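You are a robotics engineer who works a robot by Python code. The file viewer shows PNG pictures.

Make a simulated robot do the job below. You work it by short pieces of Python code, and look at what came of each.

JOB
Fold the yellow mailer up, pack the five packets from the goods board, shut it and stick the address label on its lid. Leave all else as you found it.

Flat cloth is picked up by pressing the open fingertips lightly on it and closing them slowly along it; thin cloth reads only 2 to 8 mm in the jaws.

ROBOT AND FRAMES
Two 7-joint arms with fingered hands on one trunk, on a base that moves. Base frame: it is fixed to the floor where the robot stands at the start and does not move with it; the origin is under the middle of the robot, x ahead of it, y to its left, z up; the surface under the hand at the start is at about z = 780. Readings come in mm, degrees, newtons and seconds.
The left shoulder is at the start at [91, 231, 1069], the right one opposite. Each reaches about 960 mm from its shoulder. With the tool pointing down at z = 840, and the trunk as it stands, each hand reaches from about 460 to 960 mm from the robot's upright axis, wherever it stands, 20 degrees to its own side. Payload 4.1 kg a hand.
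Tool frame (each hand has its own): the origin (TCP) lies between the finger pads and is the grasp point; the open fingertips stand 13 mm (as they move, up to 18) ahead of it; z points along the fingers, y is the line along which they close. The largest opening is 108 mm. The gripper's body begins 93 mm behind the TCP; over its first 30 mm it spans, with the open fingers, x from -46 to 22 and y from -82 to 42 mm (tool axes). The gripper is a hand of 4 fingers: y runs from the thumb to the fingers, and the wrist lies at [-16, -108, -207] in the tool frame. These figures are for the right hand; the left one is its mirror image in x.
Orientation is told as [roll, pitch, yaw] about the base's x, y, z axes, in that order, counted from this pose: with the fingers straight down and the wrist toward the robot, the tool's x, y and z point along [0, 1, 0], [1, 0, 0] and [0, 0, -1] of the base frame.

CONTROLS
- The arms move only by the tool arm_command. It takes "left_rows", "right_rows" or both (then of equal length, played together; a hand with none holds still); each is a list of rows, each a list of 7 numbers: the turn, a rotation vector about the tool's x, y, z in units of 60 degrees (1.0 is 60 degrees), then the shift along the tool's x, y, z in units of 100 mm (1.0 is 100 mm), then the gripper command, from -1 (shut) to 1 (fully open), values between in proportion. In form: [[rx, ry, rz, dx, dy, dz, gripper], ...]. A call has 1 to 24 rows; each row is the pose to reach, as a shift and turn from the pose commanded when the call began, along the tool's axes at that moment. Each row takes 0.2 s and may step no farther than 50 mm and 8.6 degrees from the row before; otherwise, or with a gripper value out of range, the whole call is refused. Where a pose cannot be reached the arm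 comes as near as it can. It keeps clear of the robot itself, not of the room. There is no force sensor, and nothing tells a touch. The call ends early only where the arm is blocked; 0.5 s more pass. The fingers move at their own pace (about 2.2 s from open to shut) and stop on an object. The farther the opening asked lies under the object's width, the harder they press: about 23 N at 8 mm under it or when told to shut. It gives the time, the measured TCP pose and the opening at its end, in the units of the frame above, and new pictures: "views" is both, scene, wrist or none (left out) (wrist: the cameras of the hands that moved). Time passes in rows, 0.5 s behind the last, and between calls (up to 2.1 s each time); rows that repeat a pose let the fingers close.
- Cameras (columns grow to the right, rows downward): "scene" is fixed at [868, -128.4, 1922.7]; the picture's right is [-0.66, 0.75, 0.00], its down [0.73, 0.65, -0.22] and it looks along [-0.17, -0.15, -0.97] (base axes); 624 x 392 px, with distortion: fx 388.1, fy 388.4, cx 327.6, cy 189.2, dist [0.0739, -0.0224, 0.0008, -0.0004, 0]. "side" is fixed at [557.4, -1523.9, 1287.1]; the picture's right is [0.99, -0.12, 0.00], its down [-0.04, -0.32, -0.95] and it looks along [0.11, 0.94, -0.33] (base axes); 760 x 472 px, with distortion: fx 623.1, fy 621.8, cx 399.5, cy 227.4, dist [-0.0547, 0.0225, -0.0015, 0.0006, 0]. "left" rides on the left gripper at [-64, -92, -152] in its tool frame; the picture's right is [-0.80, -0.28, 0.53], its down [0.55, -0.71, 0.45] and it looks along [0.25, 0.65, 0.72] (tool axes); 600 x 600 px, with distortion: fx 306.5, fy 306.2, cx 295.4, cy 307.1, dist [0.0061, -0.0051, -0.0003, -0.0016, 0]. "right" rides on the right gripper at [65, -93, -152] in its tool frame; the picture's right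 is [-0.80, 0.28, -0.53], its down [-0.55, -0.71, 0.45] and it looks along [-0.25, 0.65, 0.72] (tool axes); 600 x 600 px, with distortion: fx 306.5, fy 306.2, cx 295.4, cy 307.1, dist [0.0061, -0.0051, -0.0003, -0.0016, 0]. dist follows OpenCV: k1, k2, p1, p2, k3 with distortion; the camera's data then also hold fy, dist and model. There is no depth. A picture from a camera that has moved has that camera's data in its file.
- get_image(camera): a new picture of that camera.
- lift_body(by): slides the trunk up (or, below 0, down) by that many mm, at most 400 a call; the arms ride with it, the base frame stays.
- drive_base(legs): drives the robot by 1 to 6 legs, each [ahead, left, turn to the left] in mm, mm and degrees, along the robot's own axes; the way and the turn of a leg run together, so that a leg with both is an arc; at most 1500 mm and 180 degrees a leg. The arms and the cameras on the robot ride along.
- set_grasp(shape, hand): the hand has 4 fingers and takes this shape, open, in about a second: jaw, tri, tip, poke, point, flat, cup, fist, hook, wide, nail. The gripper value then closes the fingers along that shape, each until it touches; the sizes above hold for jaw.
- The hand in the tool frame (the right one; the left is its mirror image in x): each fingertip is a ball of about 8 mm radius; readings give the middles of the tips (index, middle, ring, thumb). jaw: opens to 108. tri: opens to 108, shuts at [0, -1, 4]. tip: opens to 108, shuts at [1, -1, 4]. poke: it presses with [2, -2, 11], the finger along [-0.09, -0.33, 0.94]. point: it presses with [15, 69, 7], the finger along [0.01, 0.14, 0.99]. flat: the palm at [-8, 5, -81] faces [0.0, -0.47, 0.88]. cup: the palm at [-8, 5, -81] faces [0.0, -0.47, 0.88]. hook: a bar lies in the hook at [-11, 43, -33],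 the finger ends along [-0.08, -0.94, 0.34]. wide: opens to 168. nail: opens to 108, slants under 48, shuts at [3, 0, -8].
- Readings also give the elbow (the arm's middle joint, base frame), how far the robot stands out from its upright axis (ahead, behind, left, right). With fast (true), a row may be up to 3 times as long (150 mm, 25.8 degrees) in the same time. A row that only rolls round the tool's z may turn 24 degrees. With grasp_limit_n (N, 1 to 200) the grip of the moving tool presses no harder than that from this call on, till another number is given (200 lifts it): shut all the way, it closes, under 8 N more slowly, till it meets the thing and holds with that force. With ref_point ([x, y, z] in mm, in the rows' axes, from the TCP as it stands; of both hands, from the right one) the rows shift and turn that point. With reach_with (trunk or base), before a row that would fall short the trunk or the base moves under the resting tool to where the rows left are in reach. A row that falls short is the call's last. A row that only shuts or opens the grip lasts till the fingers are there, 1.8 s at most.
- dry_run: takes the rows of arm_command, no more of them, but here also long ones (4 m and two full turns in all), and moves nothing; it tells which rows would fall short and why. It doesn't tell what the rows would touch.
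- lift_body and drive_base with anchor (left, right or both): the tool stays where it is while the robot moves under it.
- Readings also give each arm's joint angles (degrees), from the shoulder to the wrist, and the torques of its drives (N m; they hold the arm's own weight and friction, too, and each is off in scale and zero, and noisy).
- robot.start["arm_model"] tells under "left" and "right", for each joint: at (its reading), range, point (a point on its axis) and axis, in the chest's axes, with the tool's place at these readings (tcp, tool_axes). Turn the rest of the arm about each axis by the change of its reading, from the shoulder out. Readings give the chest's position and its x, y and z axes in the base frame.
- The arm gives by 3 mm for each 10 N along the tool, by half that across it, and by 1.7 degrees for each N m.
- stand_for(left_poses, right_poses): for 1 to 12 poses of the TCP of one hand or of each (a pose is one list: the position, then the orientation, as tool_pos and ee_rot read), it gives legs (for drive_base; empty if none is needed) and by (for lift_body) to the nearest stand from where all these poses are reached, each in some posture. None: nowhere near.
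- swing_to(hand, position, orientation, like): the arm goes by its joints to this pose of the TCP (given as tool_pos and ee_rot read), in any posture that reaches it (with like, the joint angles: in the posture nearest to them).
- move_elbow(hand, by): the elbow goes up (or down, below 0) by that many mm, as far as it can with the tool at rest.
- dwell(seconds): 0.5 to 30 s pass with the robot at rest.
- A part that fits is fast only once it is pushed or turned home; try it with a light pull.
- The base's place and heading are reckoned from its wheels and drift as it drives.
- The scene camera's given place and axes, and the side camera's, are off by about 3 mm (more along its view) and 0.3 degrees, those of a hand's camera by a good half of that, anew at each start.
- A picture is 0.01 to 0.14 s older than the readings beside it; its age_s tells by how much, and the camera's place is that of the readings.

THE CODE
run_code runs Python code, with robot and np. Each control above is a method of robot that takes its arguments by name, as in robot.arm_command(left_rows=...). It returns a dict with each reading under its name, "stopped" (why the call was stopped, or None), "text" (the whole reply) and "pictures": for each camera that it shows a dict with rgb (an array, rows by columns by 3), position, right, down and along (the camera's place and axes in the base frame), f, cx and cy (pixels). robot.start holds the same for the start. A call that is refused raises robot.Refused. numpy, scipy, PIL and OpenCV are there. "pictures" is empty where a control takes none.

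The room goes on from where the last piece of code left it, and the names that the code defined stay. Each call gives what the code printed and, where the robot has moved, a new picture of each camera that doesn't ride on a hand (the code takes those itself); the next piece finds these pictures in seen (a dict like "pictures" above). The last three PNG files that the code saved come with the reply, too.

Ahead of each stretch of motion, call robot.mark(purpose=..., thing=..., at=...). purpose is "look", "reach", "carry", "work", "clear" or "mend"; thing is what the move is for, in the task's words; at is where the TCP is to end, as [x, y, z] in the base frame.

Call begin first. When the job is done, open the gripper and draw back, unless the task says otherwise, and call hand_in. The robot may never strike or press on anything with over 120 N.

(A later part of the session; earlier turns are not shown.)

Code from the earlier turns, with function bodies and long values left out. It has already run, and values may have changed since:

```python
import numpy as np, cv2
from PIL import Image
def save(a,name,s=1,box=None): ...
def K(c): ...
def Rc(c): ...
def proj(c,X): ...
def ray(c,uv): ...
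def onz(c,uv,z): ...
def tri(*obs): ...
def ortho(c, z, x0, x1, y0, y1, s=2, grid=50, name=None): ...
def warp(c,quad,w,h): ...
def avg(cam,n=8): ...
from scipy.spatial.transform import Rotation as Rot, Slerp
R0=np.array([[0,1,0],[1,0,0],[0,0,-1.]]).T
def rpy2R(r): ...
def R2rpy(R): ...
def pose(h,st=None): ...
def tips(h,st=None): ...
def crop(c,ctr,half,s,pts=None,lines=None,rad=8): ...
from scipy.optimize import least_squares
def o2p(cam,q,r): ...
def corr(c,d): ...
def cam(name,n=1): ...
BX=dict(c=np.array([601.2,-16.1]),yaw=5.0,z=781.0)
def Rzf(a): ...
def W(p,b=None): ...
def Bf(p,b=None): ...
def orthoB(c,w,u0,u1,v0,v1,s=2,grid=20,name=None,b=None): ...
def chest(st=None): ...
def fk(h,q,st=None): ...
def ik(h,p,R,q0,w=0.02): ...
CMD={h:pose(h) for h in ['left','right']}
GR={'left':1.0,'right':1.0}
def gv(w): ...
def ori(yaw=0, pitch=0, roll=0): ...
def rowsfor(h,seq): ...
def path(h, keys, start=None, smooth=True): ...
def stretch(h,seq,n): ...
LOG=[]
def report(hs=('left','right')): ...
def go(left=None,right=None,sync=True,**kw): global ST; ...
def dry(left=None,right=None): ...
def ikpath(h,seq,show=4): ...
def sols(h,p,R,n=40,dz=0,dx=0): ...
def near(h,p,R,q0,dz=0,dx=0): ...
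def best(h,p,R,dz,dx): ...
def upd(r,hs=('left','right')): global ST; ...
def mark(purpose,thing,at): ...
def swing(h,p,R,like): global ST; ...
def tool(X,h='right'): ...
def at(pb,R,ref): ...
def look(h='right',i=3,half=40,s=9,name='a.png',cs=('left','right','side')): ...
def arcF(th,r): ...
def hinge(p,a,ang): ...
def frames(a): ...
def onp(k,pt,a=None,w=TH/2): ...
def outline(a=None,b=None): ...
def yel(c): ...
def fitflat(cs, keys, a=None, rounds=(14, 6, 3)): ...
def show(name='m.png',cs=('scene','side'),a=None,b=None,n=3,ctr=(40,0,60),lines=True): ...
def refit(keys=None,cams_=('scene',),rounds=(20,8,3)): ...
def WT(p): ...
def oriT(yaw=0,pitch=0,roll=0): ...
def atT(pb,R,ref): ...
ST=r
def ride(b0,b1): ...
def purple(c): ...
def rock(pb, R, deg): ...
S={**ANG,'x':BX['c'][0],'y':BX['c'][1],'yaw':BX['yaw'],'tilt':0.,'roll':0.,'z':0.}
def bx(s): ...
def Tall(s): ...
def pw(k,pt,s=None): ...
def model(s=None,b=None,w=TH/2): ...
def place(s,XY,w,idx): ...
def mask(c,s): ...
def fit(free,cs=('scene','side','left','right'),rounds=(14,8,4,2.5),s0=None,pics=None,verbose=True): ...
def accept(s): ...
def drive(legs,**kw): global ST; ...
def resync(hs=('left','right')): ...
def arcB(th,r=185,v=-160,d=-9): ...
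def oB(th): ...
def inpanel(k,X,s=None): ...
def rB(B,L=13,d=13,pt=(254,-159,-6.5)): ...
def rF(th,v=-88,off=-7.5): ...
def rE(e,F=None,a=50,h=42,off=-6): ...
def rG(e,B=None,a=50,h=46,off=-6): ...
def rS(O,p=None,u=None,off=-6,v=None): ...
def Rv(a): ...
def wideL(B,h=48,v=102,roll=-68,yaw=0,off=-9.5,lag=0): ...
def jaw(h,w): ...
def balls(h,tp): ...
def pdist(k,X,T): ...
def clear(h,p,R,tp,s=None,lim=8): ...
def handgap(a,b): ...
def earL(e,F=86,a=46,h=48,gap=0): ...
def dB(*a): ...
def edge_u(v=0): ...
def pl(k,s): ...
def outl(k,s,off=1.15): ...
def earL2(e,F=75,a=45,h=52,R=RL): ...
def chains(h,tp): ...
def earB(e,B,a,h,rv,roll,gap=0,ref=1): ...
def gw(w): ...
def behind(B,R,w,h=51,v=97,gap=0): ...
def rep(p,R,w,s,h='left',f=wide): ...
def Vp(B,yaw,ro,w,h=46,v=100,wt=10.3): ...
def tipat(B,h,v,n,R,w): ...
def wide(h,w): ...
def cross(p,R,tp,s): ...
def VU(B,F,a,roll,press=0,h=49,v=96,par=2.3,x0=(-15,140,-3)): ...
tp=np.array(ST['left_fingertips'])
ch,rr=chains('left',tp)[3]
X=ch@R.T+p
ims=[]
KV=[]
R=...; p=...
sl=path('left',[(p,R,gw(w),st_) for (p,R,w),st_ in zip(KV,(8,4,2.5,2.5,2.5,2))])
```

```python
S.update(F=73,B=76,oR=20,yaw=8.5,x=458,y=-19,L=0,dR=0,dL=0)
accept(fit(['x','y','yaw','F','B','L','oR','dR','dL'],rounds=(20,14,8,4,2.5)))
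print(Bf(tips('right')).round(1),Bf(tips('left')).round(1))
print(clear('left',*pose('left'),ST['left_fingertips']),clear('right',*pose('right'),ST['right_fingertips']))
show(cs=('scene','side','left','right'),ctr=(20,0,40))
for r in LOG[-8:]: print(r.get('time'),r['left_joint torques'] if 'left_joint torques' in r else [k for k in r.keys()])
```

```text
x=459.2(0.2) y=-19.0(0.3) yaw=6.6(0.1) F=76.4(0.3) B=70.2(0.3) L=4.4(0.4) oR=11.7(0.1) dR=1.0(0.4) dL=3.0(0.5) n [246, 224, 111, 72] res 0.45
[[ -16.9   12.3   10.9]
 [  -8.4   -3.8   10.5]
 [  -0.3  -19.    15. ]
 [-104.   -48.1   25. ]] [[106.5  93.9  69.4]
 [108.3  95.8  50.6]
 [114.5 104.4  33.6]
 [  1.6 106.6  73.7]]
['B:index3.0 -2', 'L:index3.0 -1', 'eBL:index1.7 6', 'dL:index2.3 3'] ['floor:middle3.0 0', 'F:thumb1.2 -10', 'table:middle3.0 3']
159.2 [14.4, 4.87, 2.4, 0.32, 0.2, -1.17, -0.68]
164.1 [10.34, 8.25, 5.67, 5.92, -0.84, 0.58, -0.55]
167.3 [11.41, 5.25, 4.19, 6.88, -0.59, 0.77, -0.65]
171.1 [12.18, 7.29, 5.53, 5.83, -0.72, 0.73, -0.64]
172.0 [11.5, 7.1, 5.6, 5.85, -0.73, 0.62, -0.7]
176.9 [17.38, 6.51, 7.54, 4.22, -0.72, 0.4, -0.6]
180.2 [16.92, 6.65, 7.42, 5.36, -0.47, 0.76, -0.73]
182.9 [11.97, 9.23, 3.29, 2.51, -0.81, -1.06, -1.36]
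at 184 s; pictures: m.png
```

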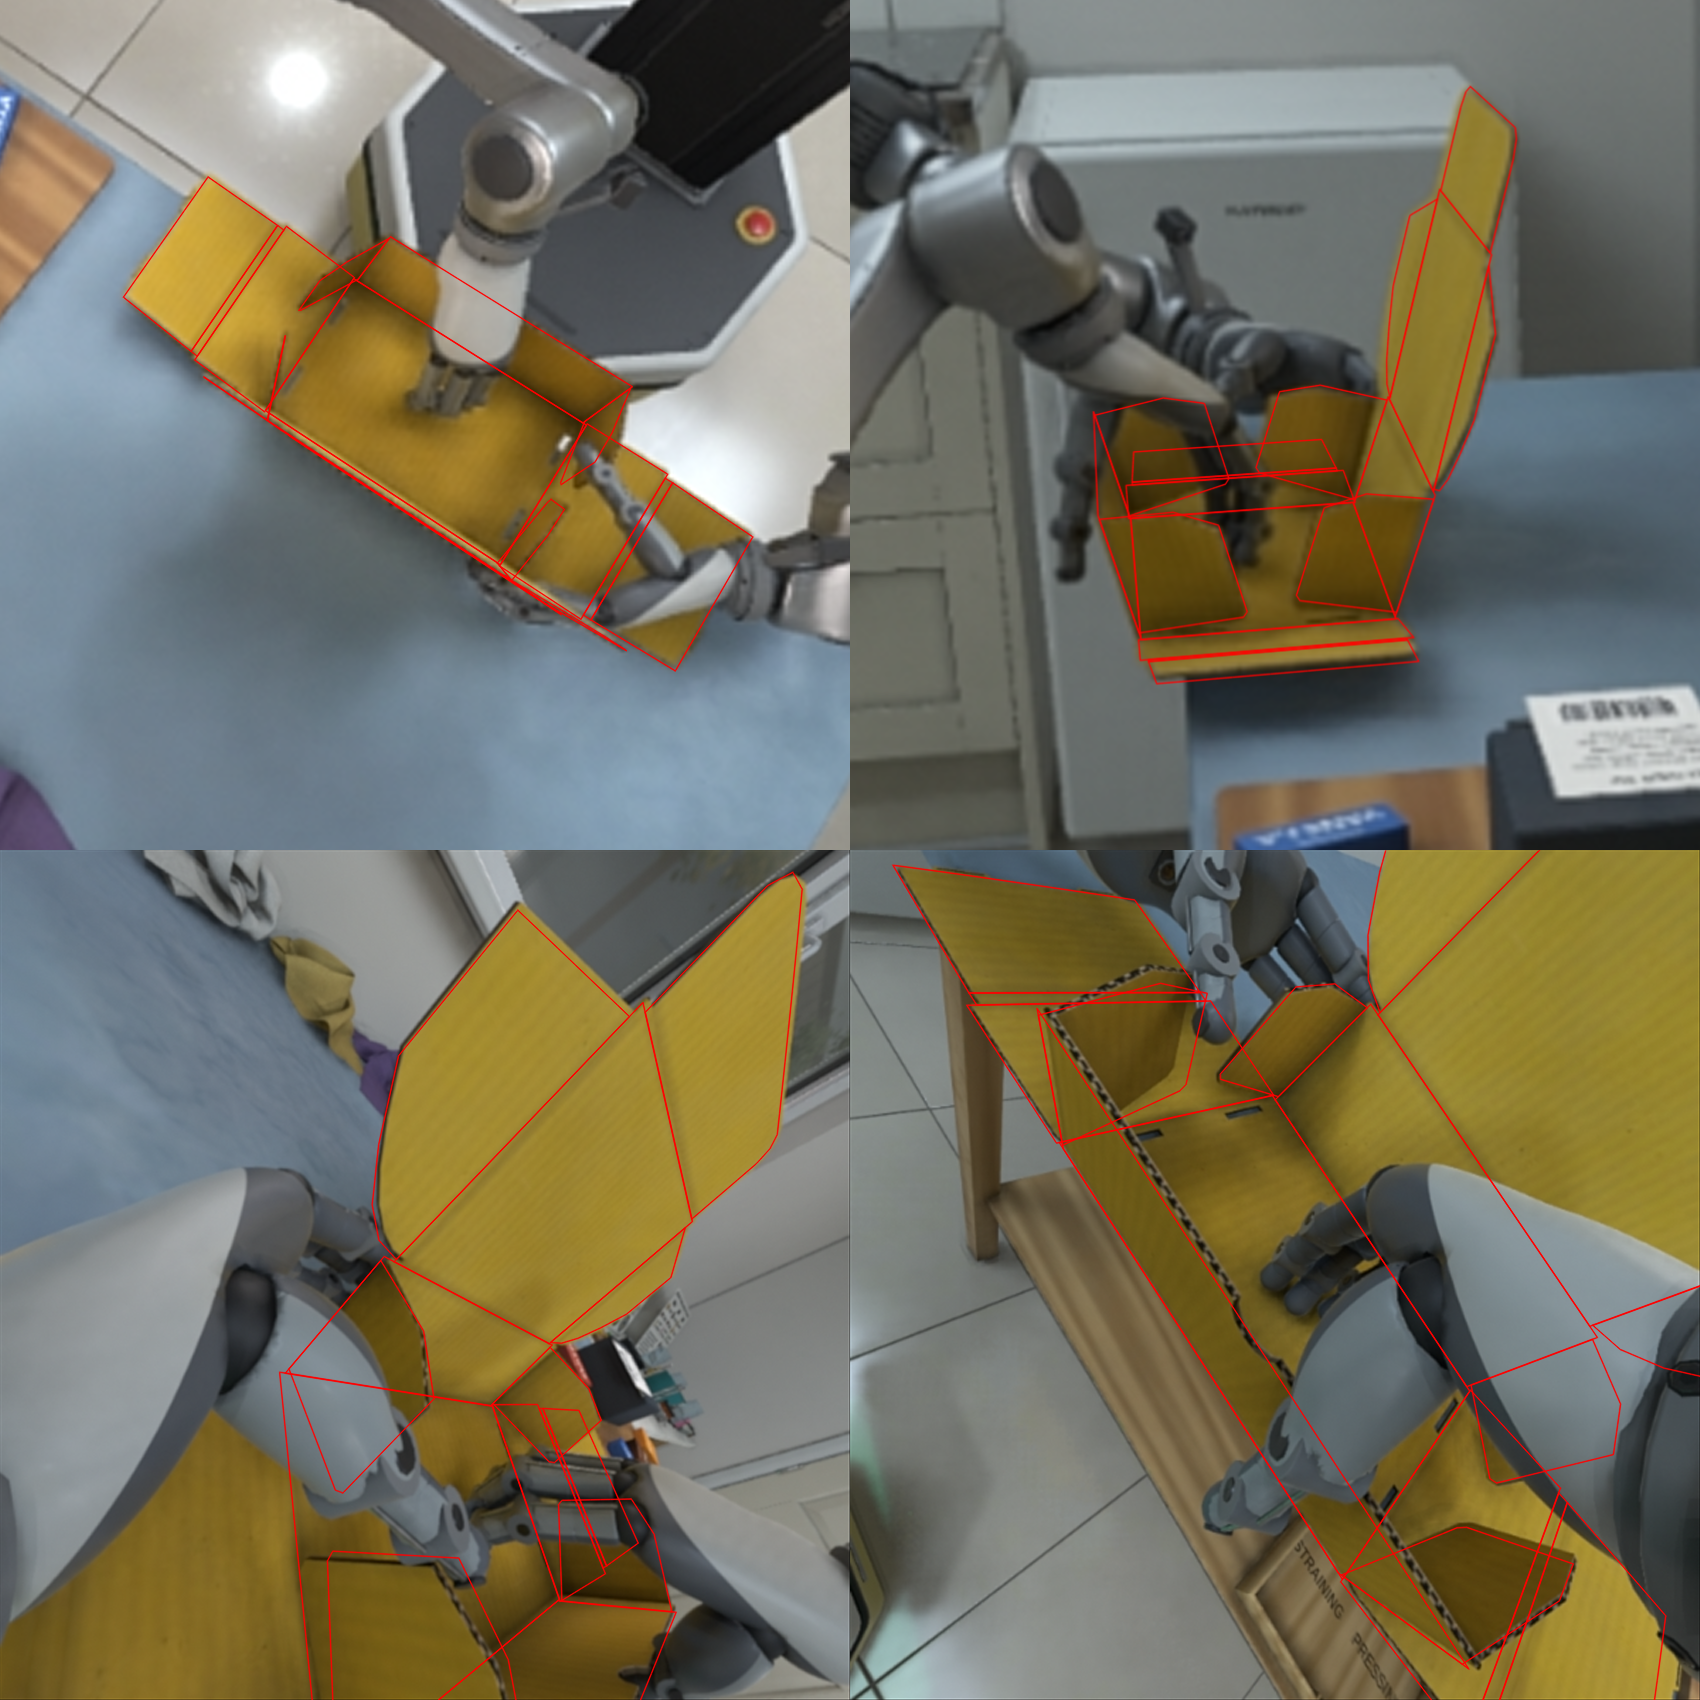

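```python
S['eFL']=75; UE=edge_u(); print(UE,edge_u(265),edge_u(-265))
p,R=CMD['left']; tpn=np.array(ST['left_fingertips'])
def fing(B,R,tp,h,v,gap=0):
    s={**S,'B':B}; p=pw('B',(74+h,v,-25),s)-R@tp[1]; T=Tall(s); P,Rr,N=balls('left',tp); m=np.array([x[:3] in('ind','mid','rin') for x in N]); n=T['B'][:3,2]
    for i in range(12): p=p+n*((pdist('B',P[m]@R.T+p,T)-Rr[m]).min()-gap)
    return p
def rep2(p,R,tp,s,h='left'):
    oh='right' if h=='left' else 'left'; a=(p,R,tp); b=(*pose(oh),ST[oh+'_fingertips'])
    print(Bf(p).round(0),Bf(tp@R.T+p).round(0).tolist(),clear(h,p,R,tp,s),'gap %.0f'%(handgap(a,b) if h=='left' else handgap(b,a)))
print(Rot.from_matrix(Rzf(-BX['yaw'])@R@R0.T).as_euler('xzy',degrees=True))
WF=wide('left',166)
Ra=Rv(9)@ori(-22,0,-80); pa=fing(70,Ra,tpn,49,97); rep2(pa,Ra,tpn,{'B':70})
Rb=Rv(8)@ori(-18,0,-77); pb=fing(72,Rb,WF,46,98); rep2(pb,Rb,WF,{'B':72})
Rc_=Rv(-3.5)@ori(-11,0,-73); pc=fing(91,Rc_,WF,42,100); rep2(pc,Rc_,WF,{'B':91})
Rd=Rv(-3.5)@ori(-3.5,0,-73); pd=fing(91,Rd,WF,42,102); rep2(pd,Rd,WF,{'B':91}); rep2(pd,Rd,WF,{'B':91,'F':88})
sl=path('left',[(pa,Ra,None,8,2.5),(pb,Rb,1,8,4),(pc,Rc_,1,8,5)],start=(p,R,gw(112)))
for a in sl: rep2(a[0],a[1],tpn if a[2]<gw(116) else wide('left',84*(a[2]+1)),{})
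ikpath('left',sl+[(pd,Rd,1)],2); dry(left=sl)
```

```text
-44.340513172558246 -36.722769012799944 -51.95825733231655
[-83.4   -7.85   8.53]
[ 47. 120.  61.] [[105.0, 95.0, 60.0], [108.0, 97.0, 41.0], [116.0, 104.0, 24.0], [7.0, 134.0, 62.0]] ['B:index3.0 -0', 'L:index3.0 7'] gap 101
[ 11. 107.  60.] [[103.0, 94.0, 60.0], [100.0, 98.0, 41.0], [101.0, 104.0, 25.0], [-68.0, 152.0, 65.0]] ['B:index3.0 -0', 'L:index2.2 5', 'eBL:index1.7 1', 'dL:index1.3 4'] gap 120
[-7. 98. 43.] [[84.0, 95.0, 62.0], [85.0, 100.0, 43.0], [88.0, 107.0, 29.0], [-91.0, 133.0, 33.0]] ['B:index1.7 0', 'L:index1.8 8', 'eBL:index1.7 0', 'dL:index1.2 4'] gap 105
[-4. 88. 43.] [[85.0, 97.0, 62.0], [86.0, 102.0, 43.0], [88.0, 110.0, 28.0], [-92.0, 112.0, 32.0]] ['F:thumb2.5 -6', 'B:index1.8 0', 'eBL:index1.7 0', 'eFL:thumb2.3 -7', 'dL:index1.3 4'] gap 105
[-4. 88. 43.] [[85.0, 97.0, 62.0], [86.0, 102.0, 43.0], [88.0, 110.0, 28.0], [-92.0, 112.0, 32.0]] ['F:thumb2.2 -3', 'B:index1.8 0', 'eBL:index1.7 0', 'eFL:thumb2.0 -4', 'dL:index1.3 4'] gap 105
[ 44. 107.  67.] [[105.0, 92.0, 66.0], [107.0, 94.0, 47.0], [114.0, 102.0, 30.0], [1.0, 114.0, 69.0]] ['B:index3.0 -2', 'L:index3.0 1', 'eBL:index1.7 6', 'dL:index2.3 5'] gap 81
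[ 46. 113.  64.] [[105.0, 94.0, 63.0], [108.0, 95.0, 44.0], [115.0, 103.0, 27.0], [4.0, 124.0, 65.0]] ['B:index3.0 -1', 'L:index3.0 4', 'dL:index2.3 7'] gap 91
[ 47. 119.  61.] [[104.0, 95.0, 60.0], [107.0, 97.0, 41.0], [116.0, 104.0, 24.0], [6.0, 134.0, 62.0]] ['B:index3.0 -0', 'L:index3.0 7'] gap 100
[ 40. 117.  61.] [[104.0, 92.0, 60.0], [103.0, 95.0, 41.0], [102.0, 101.0, 23.0], [-24.0, 145.0, 63.0]] ['B:index3.0 -1', 'L:index2.8 7', 'eFL:thumb3.0 4'] gap 111
[ 32. 114.  60.] [[103.0, 92.0, 59.0], [102.0, 95.0, 40.0], [101.0, 101.0, 23.0], [-35.0, 145.0, 63.0]] ['B:index3.0 -1', 'L:index2.5 7', 'eBL:index1.7 6', 'eFL:thumb3.0 7', 'dL:index1.2 8'] gap 113
[ 25. 112.  60.] [[102.0, 92.0, 59.0], [101.0, 95.0, 40.0], [100.0, 101.0, 24.0], [-47.0, 146.0, 63.0]] ['B:index3.0 -2', 'L:index1.8 6', 'eBL:index1.7 3', 'dL:index1.2 5'] gap 116
[ 18. 109.  60.] [[103.0, 93.0, 59.0], [101.0, 97.0, 41.0], [101.0, 103.0, 24.0], [-59.0, 150.0, 64.0]] ['B:index3.0 -1', 'L:index2.2 5', 'eBL:index1.7 1', 'dL:index1.3 4'] gap 120
[ 11. 107.  59.] [[102.0, 94.0, 60.0], [100.0, 98.0, 41.0], [101.0, 104.0, 25.0], [-69.0, 152.0, 64.0]] ['B:index3.0 -3', 'L:index2.2 3', 'eBL:index1.7 -1', 'dL:index1.3 3'] gap 119
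[  7. 105.  56.] [[99.0, 94.0, 60.0], [97.0, 99.0, 41.0], [99.0, 105.0, 26.0], [-74.0, 148.0, 58.0]] ['B:index1.8 -6', 'L:index2.2 2', 'eBL:index1.8 -5', 'dL:index1.7 3'] gap 117
[  4. 103.  53.] [[95.0, 94.0, 61.0], [94.0, 99.0, 42.0], [96.0, 106.0, 26.0], [-78.0, 144.0, 51.0]] ['B:index2.8 -9', 'L:index2.0 2', 'eBL:index1.8 -8', 'dL:index2.0 3'] gap 114
[  0. 101.  49.] [[92.0, 95.0, 61.0], [91.0, 99.0, 42.0], [94.0, 106.0, 27.0], [-83.0, 140.0, 45.0]] ['B:middle3.0 -7', 'L:index2.0 3', 'eBL:index1.8 -8', 'dL:index2.0 4'] gap 111
[-3. 99. 46.] [[88.0, 95.0, 62.0], [88.0, 100.0, 43.0], [91.0, 107.0, 28.0], [-87.0, 137.0, 39.0]] ['B:middle3.0 -8', 'L:index2.0 5', 'eBL:index1.8 -9', 'dL:index2.0 6'] gap 108
[-7. 98. 43.] [[84.0, 95.0, 62.0], [85.0, 100.0, 43.0], [88.0, 107.0, 29.0], [-91.0, 133.0, 33.0]] ['B:ring2.7 -5', 'eBL:index1.8 -9'] gap 105
0 [ 46.  57. -82. 101.  65.  18.  90.] err 0.0 elbow [ 189.  513. 1039.]
2 [  59.   55. -101.   90.   50.   35.  109.] err 0.0 elbow [ 231.  491. 1081.]
4 [ 56.  57. -97.  96.  52.  29. 103.] err 0.0 elbow [ 218.  503. 1076.]
6 [ 51.  58. -91. 101.  55.  22.  97.] err 0.0 elbow [ 200.  515. 1064.]
8 [ 43.  58. -79. 106.  58.  13.  87.] err 0.0 elbow [ 171.  523. 1032.]
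10 [ 30.  54. -64. 108.  53.   3.  80.] err 0.0 elbow [129. 520. 979.]
12 [ 21.  49. -53. 110.  45.  -4.  77.] err 0.0 elbow [ 91. 504. 932.]
13 [ 11.  38. -41. 111.  33. -14.  79.] err 0.0 elbow [ 42. 457. 870.]
every row is in reach
left fingertips at the last pose, as now bent (base frame): [[506.0, 69.0, 835.0], [504.0, 72.0, 817.0], [506.0, 81.0, 801.0], [379.0, 85.0, 811.0]]
at 184 s; pictures: scene, side
```

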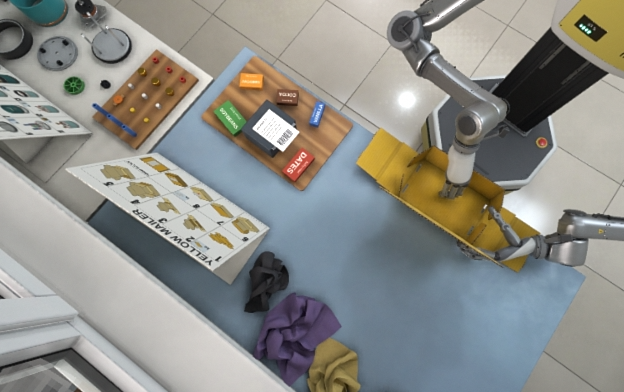

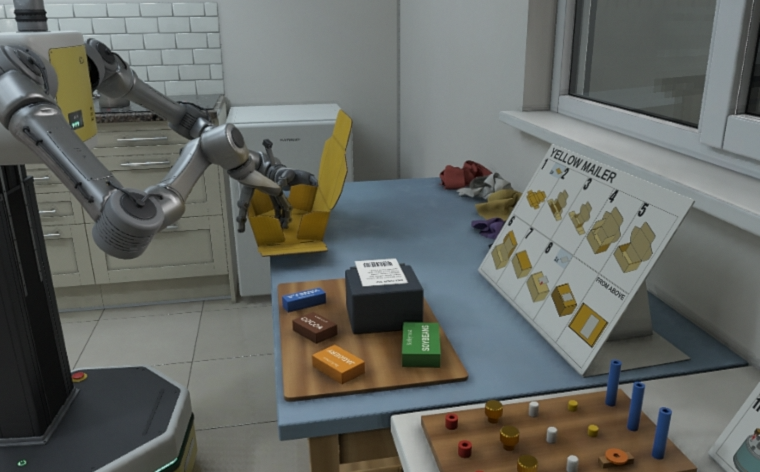

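```python
Rc_=Rv(-3.5)@ori(-9.5,0,-74); pc=fing(90,Rc_,WF,42,103); rep2(pc,Rc_,WF,{'B':90})
sl=path('left',[(pa,Ra,None,8,2.5),(pb,Rb,1,8,4),(pc,Rc_,1,8,5)],start=(p,R,GR['left']))
pR,RR=CMD['right']; sr=path('right',[(pR+[0,0,-2],None,None,3)])
mark('mend','yellow mailer: span both long walls',sl[-1][0])
go(left=sl,right=sr,sync=False)
S.update(B=87,L=2)
accept(fit(['x','y','yaw','F','B','L','oR','dR','dL'],rounds=(20,14,8,4,2.5)))
print(Bf(tips('right')).round(1),Bf(tips('left')).round(1),ST['left_fingertips'],ST['left_joint torques'])
print(clear('left',*pose('left'),ST['left_fingertips']))
show(cs=('scene','side','left','right'),ctr=(20,0,40))
```

```text
[-7. 98. 43.] [[84.0, 98.0, 62.0], [85.0, 103.0, 43.0], [88.0, 110.0, 28.0], [-92.0, 132.0, 32.0]] ['B:index1.8 0', 'eBL:index1.8 0', 'dL:index1.3 6'] gap 107
left box [ -6.5 100.9  43.4] err [0.1 2.7 0.6] rot err [ 0.   0.1 -0.3] w 164.0 q [17.3, 46.5, -46.0, 111.7, 59.8, -8.9, 60.9]
right box [-61.  -18.7  21.1] err [0.  0.9 9.1] rot err [ 0.7 -1.7 -0.1] w 89.5 q [38.0, 34.2, -57.8, 122.4, 30.0, -82.5, 44.9]
x=462.8(0.2) y=-17.1(0.3) yaw=9.4(0.1) F=73.4(0.4) B=86.6(0.4) L=1.4(0.6) oR=10.2(0.1) dR=-1.0(0.5) dL=0.4(0.6) n [172, 214, 99, 50] res 0.42
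[[ -21.4   12.3   11.4]
 [ -13.1   -4.7   11.1]
 [  -6.3  -19.8   15.5]
 [-111.6  -43.9   23.3]] [[ 89.5  97.1  62.9]
 [ 89.3 101.   44.2]
 [ 92.3 109.1  29.2]
 [-87.9 136.9  33.5]] [[-8.2, 94.2, -21.3], [10.7, 92.0, -19.6], [27.6, 92.3, -23.5], [9.6, -89.1, -16.1]] [12.16, 7.11, 5.08, 5.58, -0.52, 0.21, -0.84]
['B:index1.8 1', 'L:index2.2 7', 'eBL:index1.7 1', 'dL:index1.3 4']
at 188 s; pictures: scene, side, m.png
```

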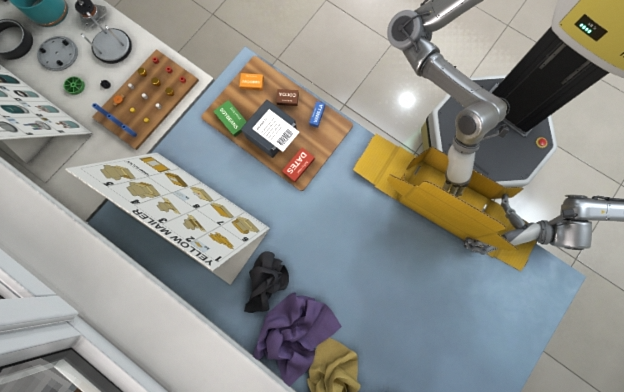

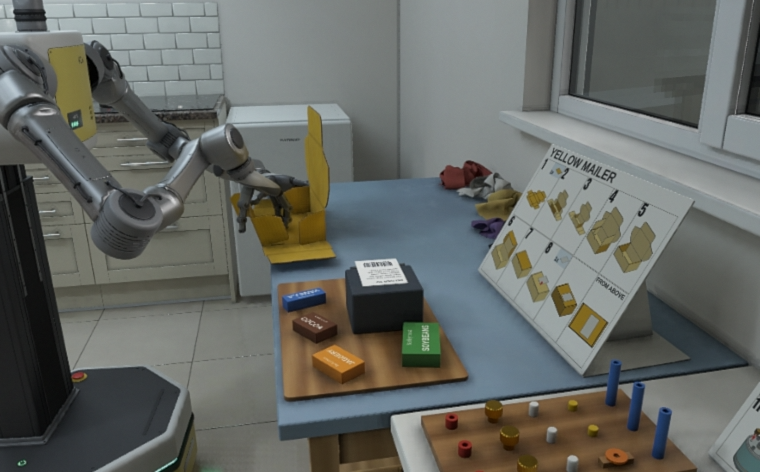

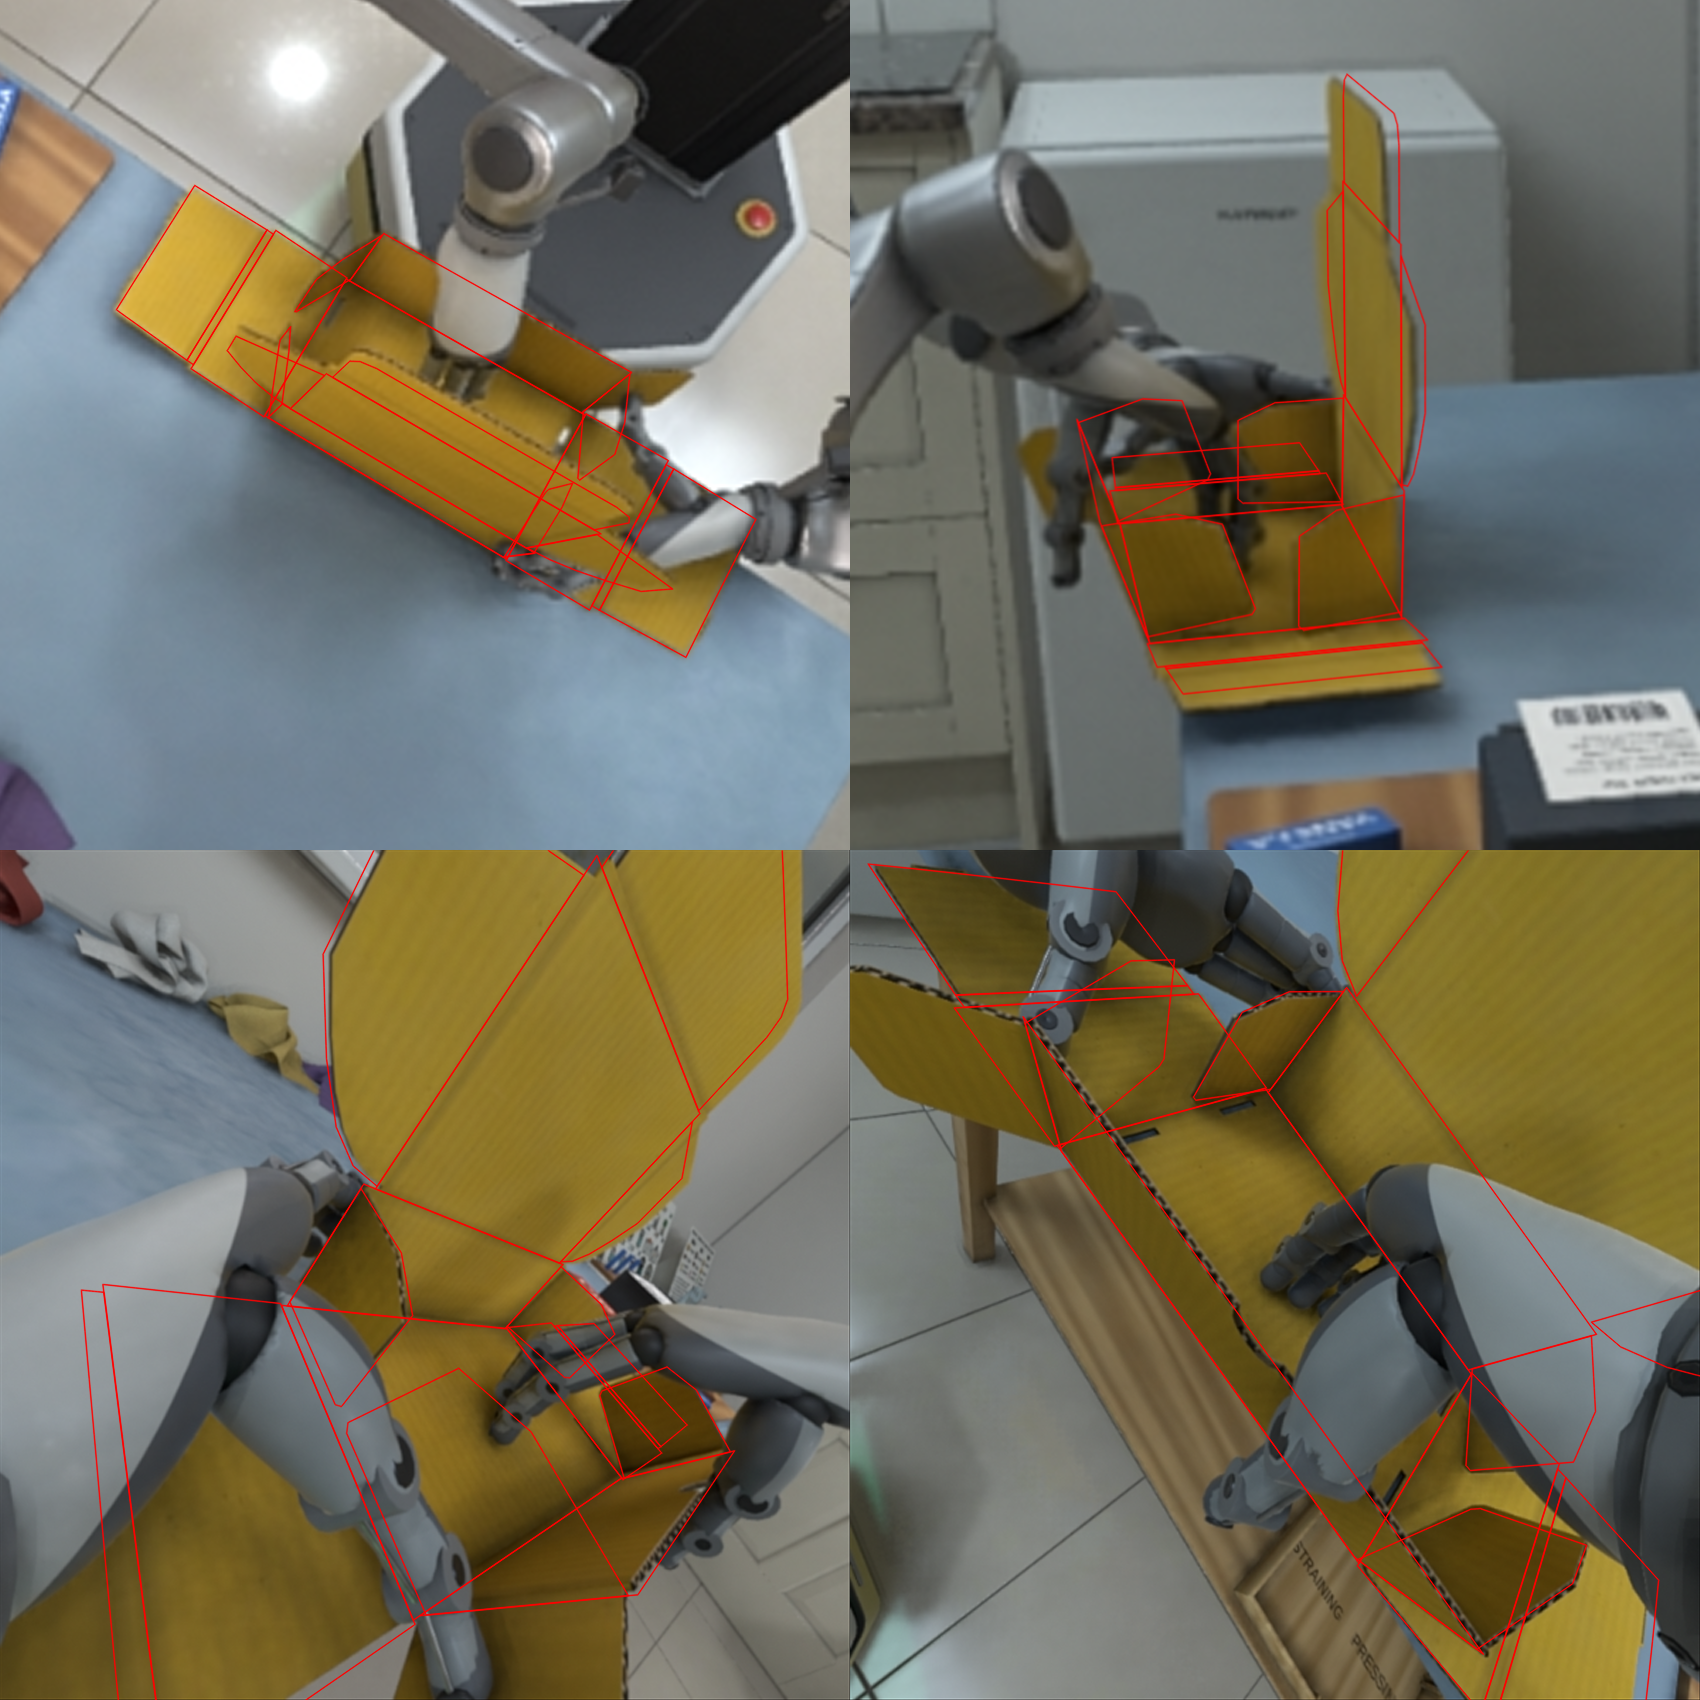

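```python
S.update(eFL=-30,B=88,oR=6); UE=edge_u()
ks=[]
for B,rv,yw,h in ((75,17,-9,46),(60,33,-7,50),(48,45,-6,52),(38,53,-6,53)):
    R=Rv(rv)@ori(yw,0,-77); ks.append((fing(B,R,WF,h,101),R,1,22))
R=ks[-1][1]; ks.append((ks[-1][0]+dB(0,40,3),R,gw(160),20))
Rh=ori(-10,0,-58); th=lambda q,R,w: W(q)-R@wide('left',w)[3]
ks+=[(W((40,160,125)),Rv(34)@ori(-6,0,-70),gw(110),30),(th((-110,165,112),Rv(6)@Rh,40),Rv(6)@Rh,gw(40),30)]
sl=path('left',ks)
for a in sl: rep2(a[0],a[1],wide('left',84*(a[2]+1)),{'B':40,'eFL':10})
ikpath('left',sl,3); dry(left=sl)
```

```text
[-0. 97. 54.] [[92.0, 94.0, 62.0], [90.0, 99.0, 43.0], [92.0, 106.0, 28.0], [-85.0, 132.0, 54.0]] ['B:ring3.0 -0', 'eBL:middle2.0 -9', 'eFL:thumb3.0 -8'] gap 114
[ 5. 96. 66.] [[97.0, 96.0, 62.0], [93.0, 100.0, 43.0], [93.0, 107.0, 27.0], [-80.0, 130.0, 76.0]] ['B:ring3.0 -1', 'eBL:index1.8 -9', 'eFL:thumb3.0 4'] gap 110
[11. 96. 77.] [[102.0, 97.0, 61.0], [96.0, 101.0, 43.0], [93.0, 107.0, 28.0], [-72.0, 128.0, 98.0]] ['B:ring3.0 -1', 'eBL:middle2.2 -9'] gap 105
[23. 94. 86.] [[111.0, 97.0, 58.0], [102.0, 101.0, 41.0], [97.0, 107.0, 26.0], [-58.0, 125.0, 117.0]] ['B:ring3.0 -5', 'eBL:middle2.2 -9'] gap 99
[34. 93. 94.] [[118.0, 97.0, 56.0], [107.0, 101.0, 40.0], [100.0, 107.0, 26.0], [-42.0, 122.0, 136.0]] ['B:ring3.0 -7', 'L:index2.3 7', 'eBL:middle2.2 -9', 'dL:index2.3 8'] gap 98
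[48. 92. 99.] [[125.0, 97.0, 50.0], [113.0, 101.0, 36.0], [104.0, 108.0, 23.0], [-23.0, 120.0, 151.0]] ['B:middle3.0 -8', 'L:index2.3 -2', 'eBL:middle2.2 -8', 'dL:index2.0 -1'] gap 102
[ 62.  91. 102.] [[133.0, 97.0, 43.0], [118.0, 101.0, 31.0], [108.0, 108.0, 19.0], [-1.0, 119.0, 163.0]] ['B:index1.8 -4', 'L:index2.3 -3', 'eBL:index1.8 -4', 'dL:index1.5 -4'] gap 111
[ 72.  97. 103.] [[137.0, 103.0, 37.0], [122.0, 107.0, 27.0], [110.0, 114.0, 16.0], [15.0, 125.0, 169.0]] ['B:middle3.0 2', 'L:index2.7 5', 'eBL:middle2.5 3', 'dL:index1.3 1', 'table:ring3.0 8'] gap 124
[ 72. 117. 104.] [[136.0, 122.0, 40.0], [120.0, 126.0, 29.0], [109.0, 132.0, 19.0], [16.0, 143.0, 169.0]] ['B:index3.0 3', 'eBL:index3.0 3', 'dL:index2.7 6'] gap 140
[ 69. 134. 107.] [[131.0, 135.0, 48.0], [116.0, 140.0, 37.0], [105.0, 146.0, 26.0], [13.0, 155.0, 166.0]] ['dL:index3.0 6'] gap 148
[ 58. 143. 114.] [[119.0, 139.0, 68.0], [106.0, 144.0, 54.0], [95.0, 152.0, 42.0], [1.0, 158.0, 161.0]] [] gap 146
[ 48. 153. 120.] [[106.0, 144.0, 85.0], [95.0, 150.0, 70.0], [85.0, 159.0, 57.0], [-9.0, 164.0, 156.0]] [] gap 147
[ 32. 160. 124.] [[86.0, 147.0, 99.0], [77.0, 154.0, 83.0], [69.0, 164.0, 69.0], [-22.0, 168.0, 150.0]] [] gap 147
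[  4. 160. 121.] [[52.0, 147.0, 106.0], [45.0, 155.0, 89.0], [40.0, 165.0, 75.0], [-46.0, 167.0, 138.0]] [] gap 137
[-24. 160. 118.] [[17.0, 147.0, 111.0], [12.0, 157.0, 95.0], [10.0, 166.0, 80.0], [-69.0, 167.0, 128.0]] [] gap 126
[-53. 160. 115.] [[-19.0, 147.0, 114.0], [-21.0, 157.0, 98.0], [-22.0, 168.0, 84.0], [-90.0, 166.0, 119.0]] [] gap 121
[-81. 161. 112.] [[-55.0, 148.0, 115.0], [-55.0, 158.0, 99.0], [-54.0, 170.0, 86.0], [-110.0, 165.0, 112.0]] [] gap 122
0 [ 16.  44. -42. 113.  58. -16.  69.] err 0.0 elbow [ 70. 486. 905.]
3 [ 20.  43. -36. 114.  62. -32.  90.] err 0.0 elbow [ 95. 480. 912.]
6 [ 30.  44. -35. 107.  77. -46. 102.] err 0.0 elbow [150. 474. 945.]
9 [ 30.  48. -32. 105.  87. -49.  97.] err 0.0 elbow [143. 496. 962.]
12 [ 23.  53. -30. 117.  76. -44.  89.] err 0.0 elbow [102. 528. 970.]
15 [ 11.  54. -30. 132.  51. -42.  85.] err 0.0 elbow [ 33. 538. 945.]
16 [  7.  53. -31. 137.  42. -41.  83.] err 0.0 elbow [  8. 538. 938.]
every row is in reach
left fingertips at the last pose, as now bent (base frame): [[449.0, 140.0, 900.0], [449.0, 150.0, 884.0], [448.0, 162.0, 871.0], [267.0, 151.0, 901.0]]
at 188 s; pictures: scene, side
```

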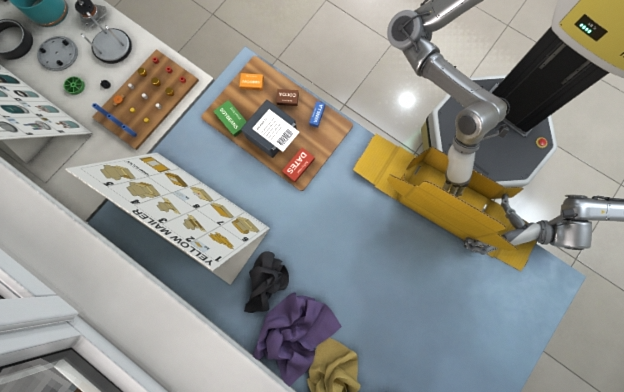

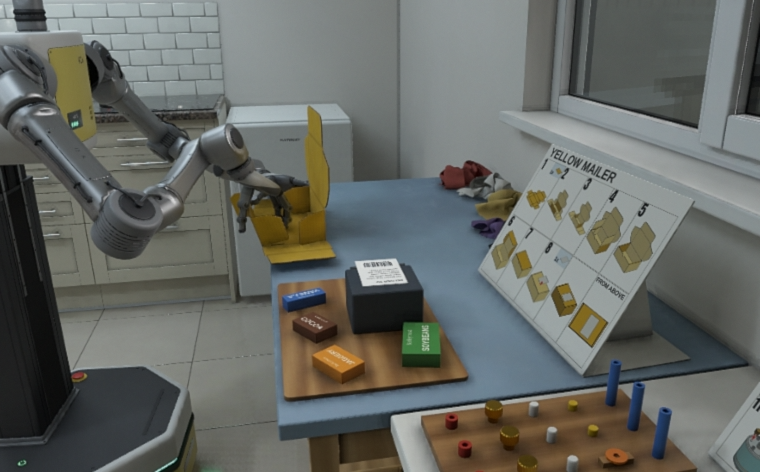

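```python
ks[-1]=(th((-105,165,122),Rv(6)@Rh,40),Rv(6)@Rh,gw(40),30)
sl=path('left',ks)
mark('mend','yellow mailer: fold the front-left ear in again',sl[-1][0])
go(left=sl)
S.update(B=40,L=0,eFL=10,oR=10)
accept(fit(['x','y','yaw','F','B','L','oR','dR','dL','eFL'],rounds=(20,14,8,4,2.5)))
print(Bf(tips('right')).round(1),Bf(tips('left')).round(1),ST['left_fingertips'])
show(cs=('scene','side','left','right'),ctr=(20,0,40))
```

```text
left box [-77.2 161.4 122.3] err [-1.3  0.8 -0.1] rot err [ 0.  -0.3  0.1] w 58.7 q [7.2, 54.0, -29.8, 137.4, 43.5, -41.5, 83.2]
right box [-64.4 -17.   21.2] err [1.3 0.9 9.2] rot err [ 0.7 -1.7 -0.1] w 88.3 q [38.1, 34.1, -57.8, 122.2, 30.1, -82.4, 44.8]
x=462.9(0.1) y=-18.2(0.2) yaw=9.5(0.0) F=73.3(0.3) B=40.6(0.4) L=0.5(0.5) oR=12.0(0.1) dR=-1.0(0.5) dL=0.8(0.5) eFL=-172.8(0.7) n [240, 237, 122, 101] res 0.37
[[ -20.2   13.4   11.5]
 [ -12.5   -3.7   11.6]
 [  -5.1  -18.8   15.6]
 [-109.6  -42.9   24.5]] [[ -46.5  149.5  125.6]
 [ -48.7  158.8  108.3]
 [ -46.1  171.1   96.6]
 [-120.7  170.4  121.2]] [[-9.4, 31.8, 3.2], [10.2, 29.7, 4.7], [26.6, 31.3, -0.1], [4.7, -44.1, 2.7]]
at 193 s; pictures: scene, side, m.png
```

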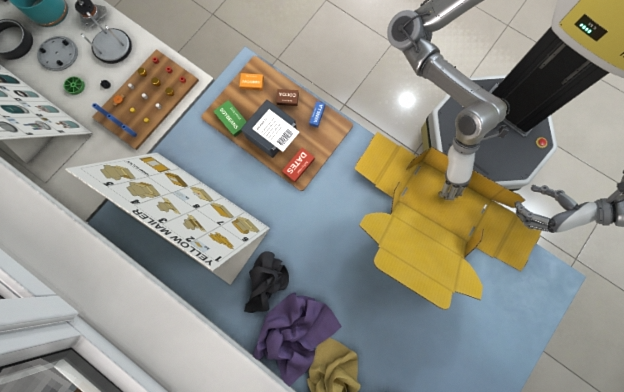

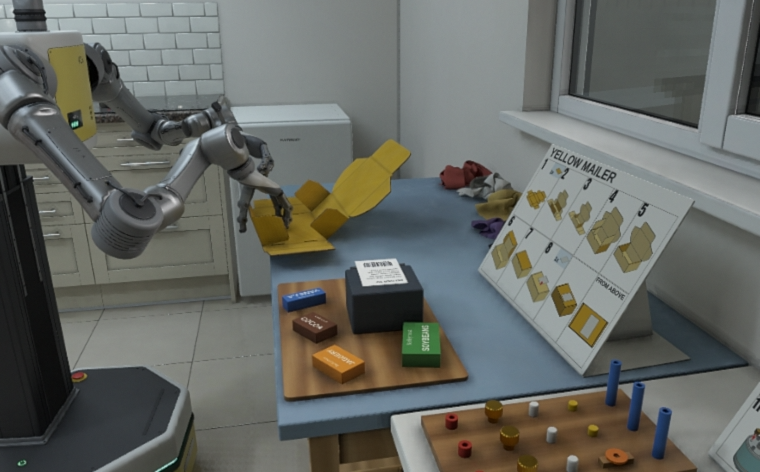

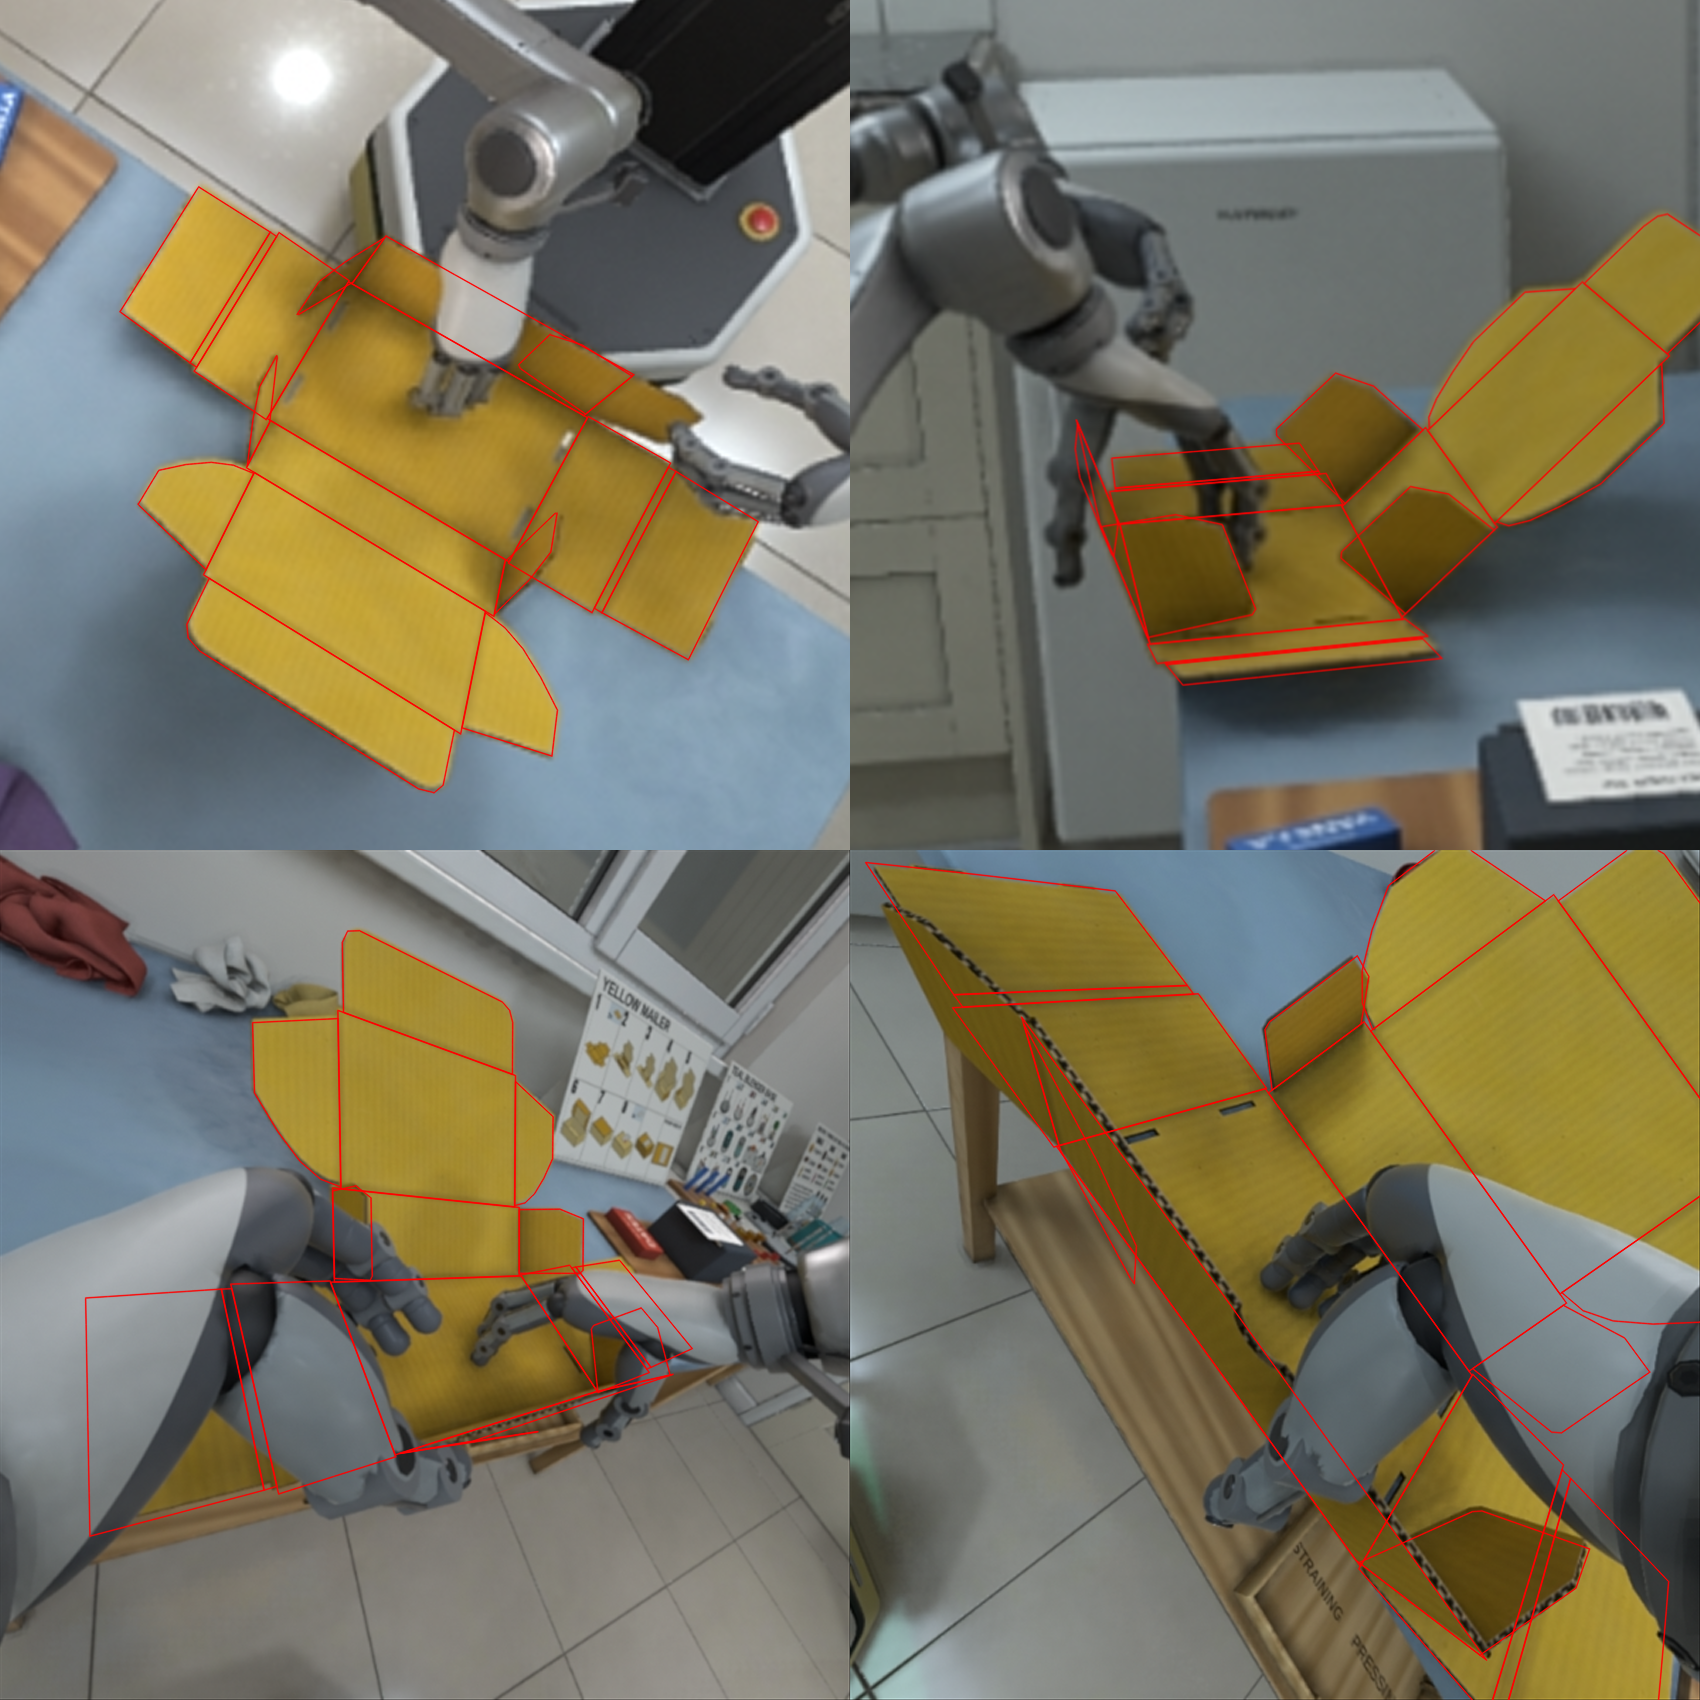

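```python
S['eFL']=-8
accept(fit(['eFL','F'],rounds=(14,8,4,2.5)))
r=robot.get_image(camera='left'); print([k for k in r.keys() if 'finger' in k or 'width' in k], r.get('left_fingertips'), r.get('left_gripper_width'))
T40=wide('left',40)
def earL3(e,F,a=47,h=48,gap=0):
    R=ori(np.interp(e,[0,100,168],[-12,-4,-8]),0,np.interp(e,[0,125],[-58,-66])); s={**S,'F':F,'eFL':e}
    p=pw('eFL',(-74-h,114.5+a,-30),s)-R@T40[3]; T=Tall(s); P,Rr,N=balls('left',T40); m=np.array(['thumb' in x for x in N]); n=T['eFL'][:3,2]
    for i in range(12): p=p+n*((pdist('eFL',P[m]@R.T+p,T)-Rr[m]).min()-gap)
    return p,R
KE=[]
for e,F,gp in ((S['eFL'],73,10),(S['eFL'],73,0),(15,78,0),(40,80,0),(65,79,0),(90,77,0),(115,75,0),(140,73.5,0),(158,73,0),(170,73,0)):
    p,R=earL3(e,F,gap=gp); KE.append((p,R)); print(round(e),end=' '); rep2(p,R,T40,{'F':F,'eFL':e})
```

```text
eFL=-8.0(0.4) F=73.5(0.3) n [243, 235, 122, 108] res 0.43
[] None None
-8 [-98. 151.  39.] [[-74.0, 137.0, 44.0], [-72.0, 148.0, 28.0], [-69.0, 159.0, 15.0], [-127.0, 156.0, 35.0]] ['eFL:middle3.0 5', 'oL:ring3.0 4'] gap 116
-8 [-87. 153.  42.] [[-62.0, 139.0, 48.0], [-60.0, 149.0, 32.0], [-57.0, 161.0, 18.0], [-116.0, 158.0, 39.0]] ['eFL:thumb1.7 0'] gap 113
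15 [-53. 158.  52.] [[-28.0, 145.0, 58.0], [-27.0, 155.0, 41.0], [-24.0, 166.0, 28.0], [-82.0, 163.0, 48.0]] ['eFL:thumb1.8 -0'] gap 110
40 [-30. 153.  56.] [[-5.0, 141.0, 62.0], [-4.0, 151.0, 45.0], [-1.0, 161.0, 32.0], [-59.0, 156.0, 52.0]] ['eFL:thumb3.0 -0'] gap 106
65 [-16. 140.  59.] [[10.0, 129.0, 65.0], [11.0, 139.0, 48.0], [13.0, 149.0, 34.0], [-45.0, 143.0, 56.0]] ['eFL:thumb3.0 -0'] gap 96
90 [-10. 122.  62.] [[17.0, 112.0, 68.0], [17.0, 121.0, 51.0], [19.0, 132.0, 37.0], [-39.0, 124.0, 58.0]] ['eBL:middle2.3 5', 'eFL:thumb3.0 -0'] gap 82
115 [-12. 102.  63.] [[14.0, 92.0, 69.0], [14.0, 100.0, 52.0], [16.0, 110.0, 38.0], [-42.0, 103.0, 60.0]] ['eBL:middle1.7 -2', 'eFL:thumb3.0 0'] gap 63
140 [-23.  82.  61.] [[3.0, 72.0, 68.0], [4.0, 80.0, 50.0], [6.0, 90.0, 36.0], [-52.0, 84.0, 58.0]] ['eBL:ring1.0 2', 'eFL:thumb3.0 -0'] gap 40
158 [-34.  72.  58.] [[-8.0, 61.0, 65.0], [-7.0, 69.0, 47.0], [-5.0, 79.0, 33.0], [-63.0, 74.0, 55.0]] ['eFL:thumb3.0 -0'] gap 27
170 [-42.  67.  55.] [[-17.0, 56.0, 62.0], [-16.0, 64.0, 45.0], [-14.0, 74.0, 30.0], [-72.0, 70.0, 52.0]] ['eFL:thumb3.0 0'] gap 21
at 193 s; pictures: none, as the robot has not moved
```

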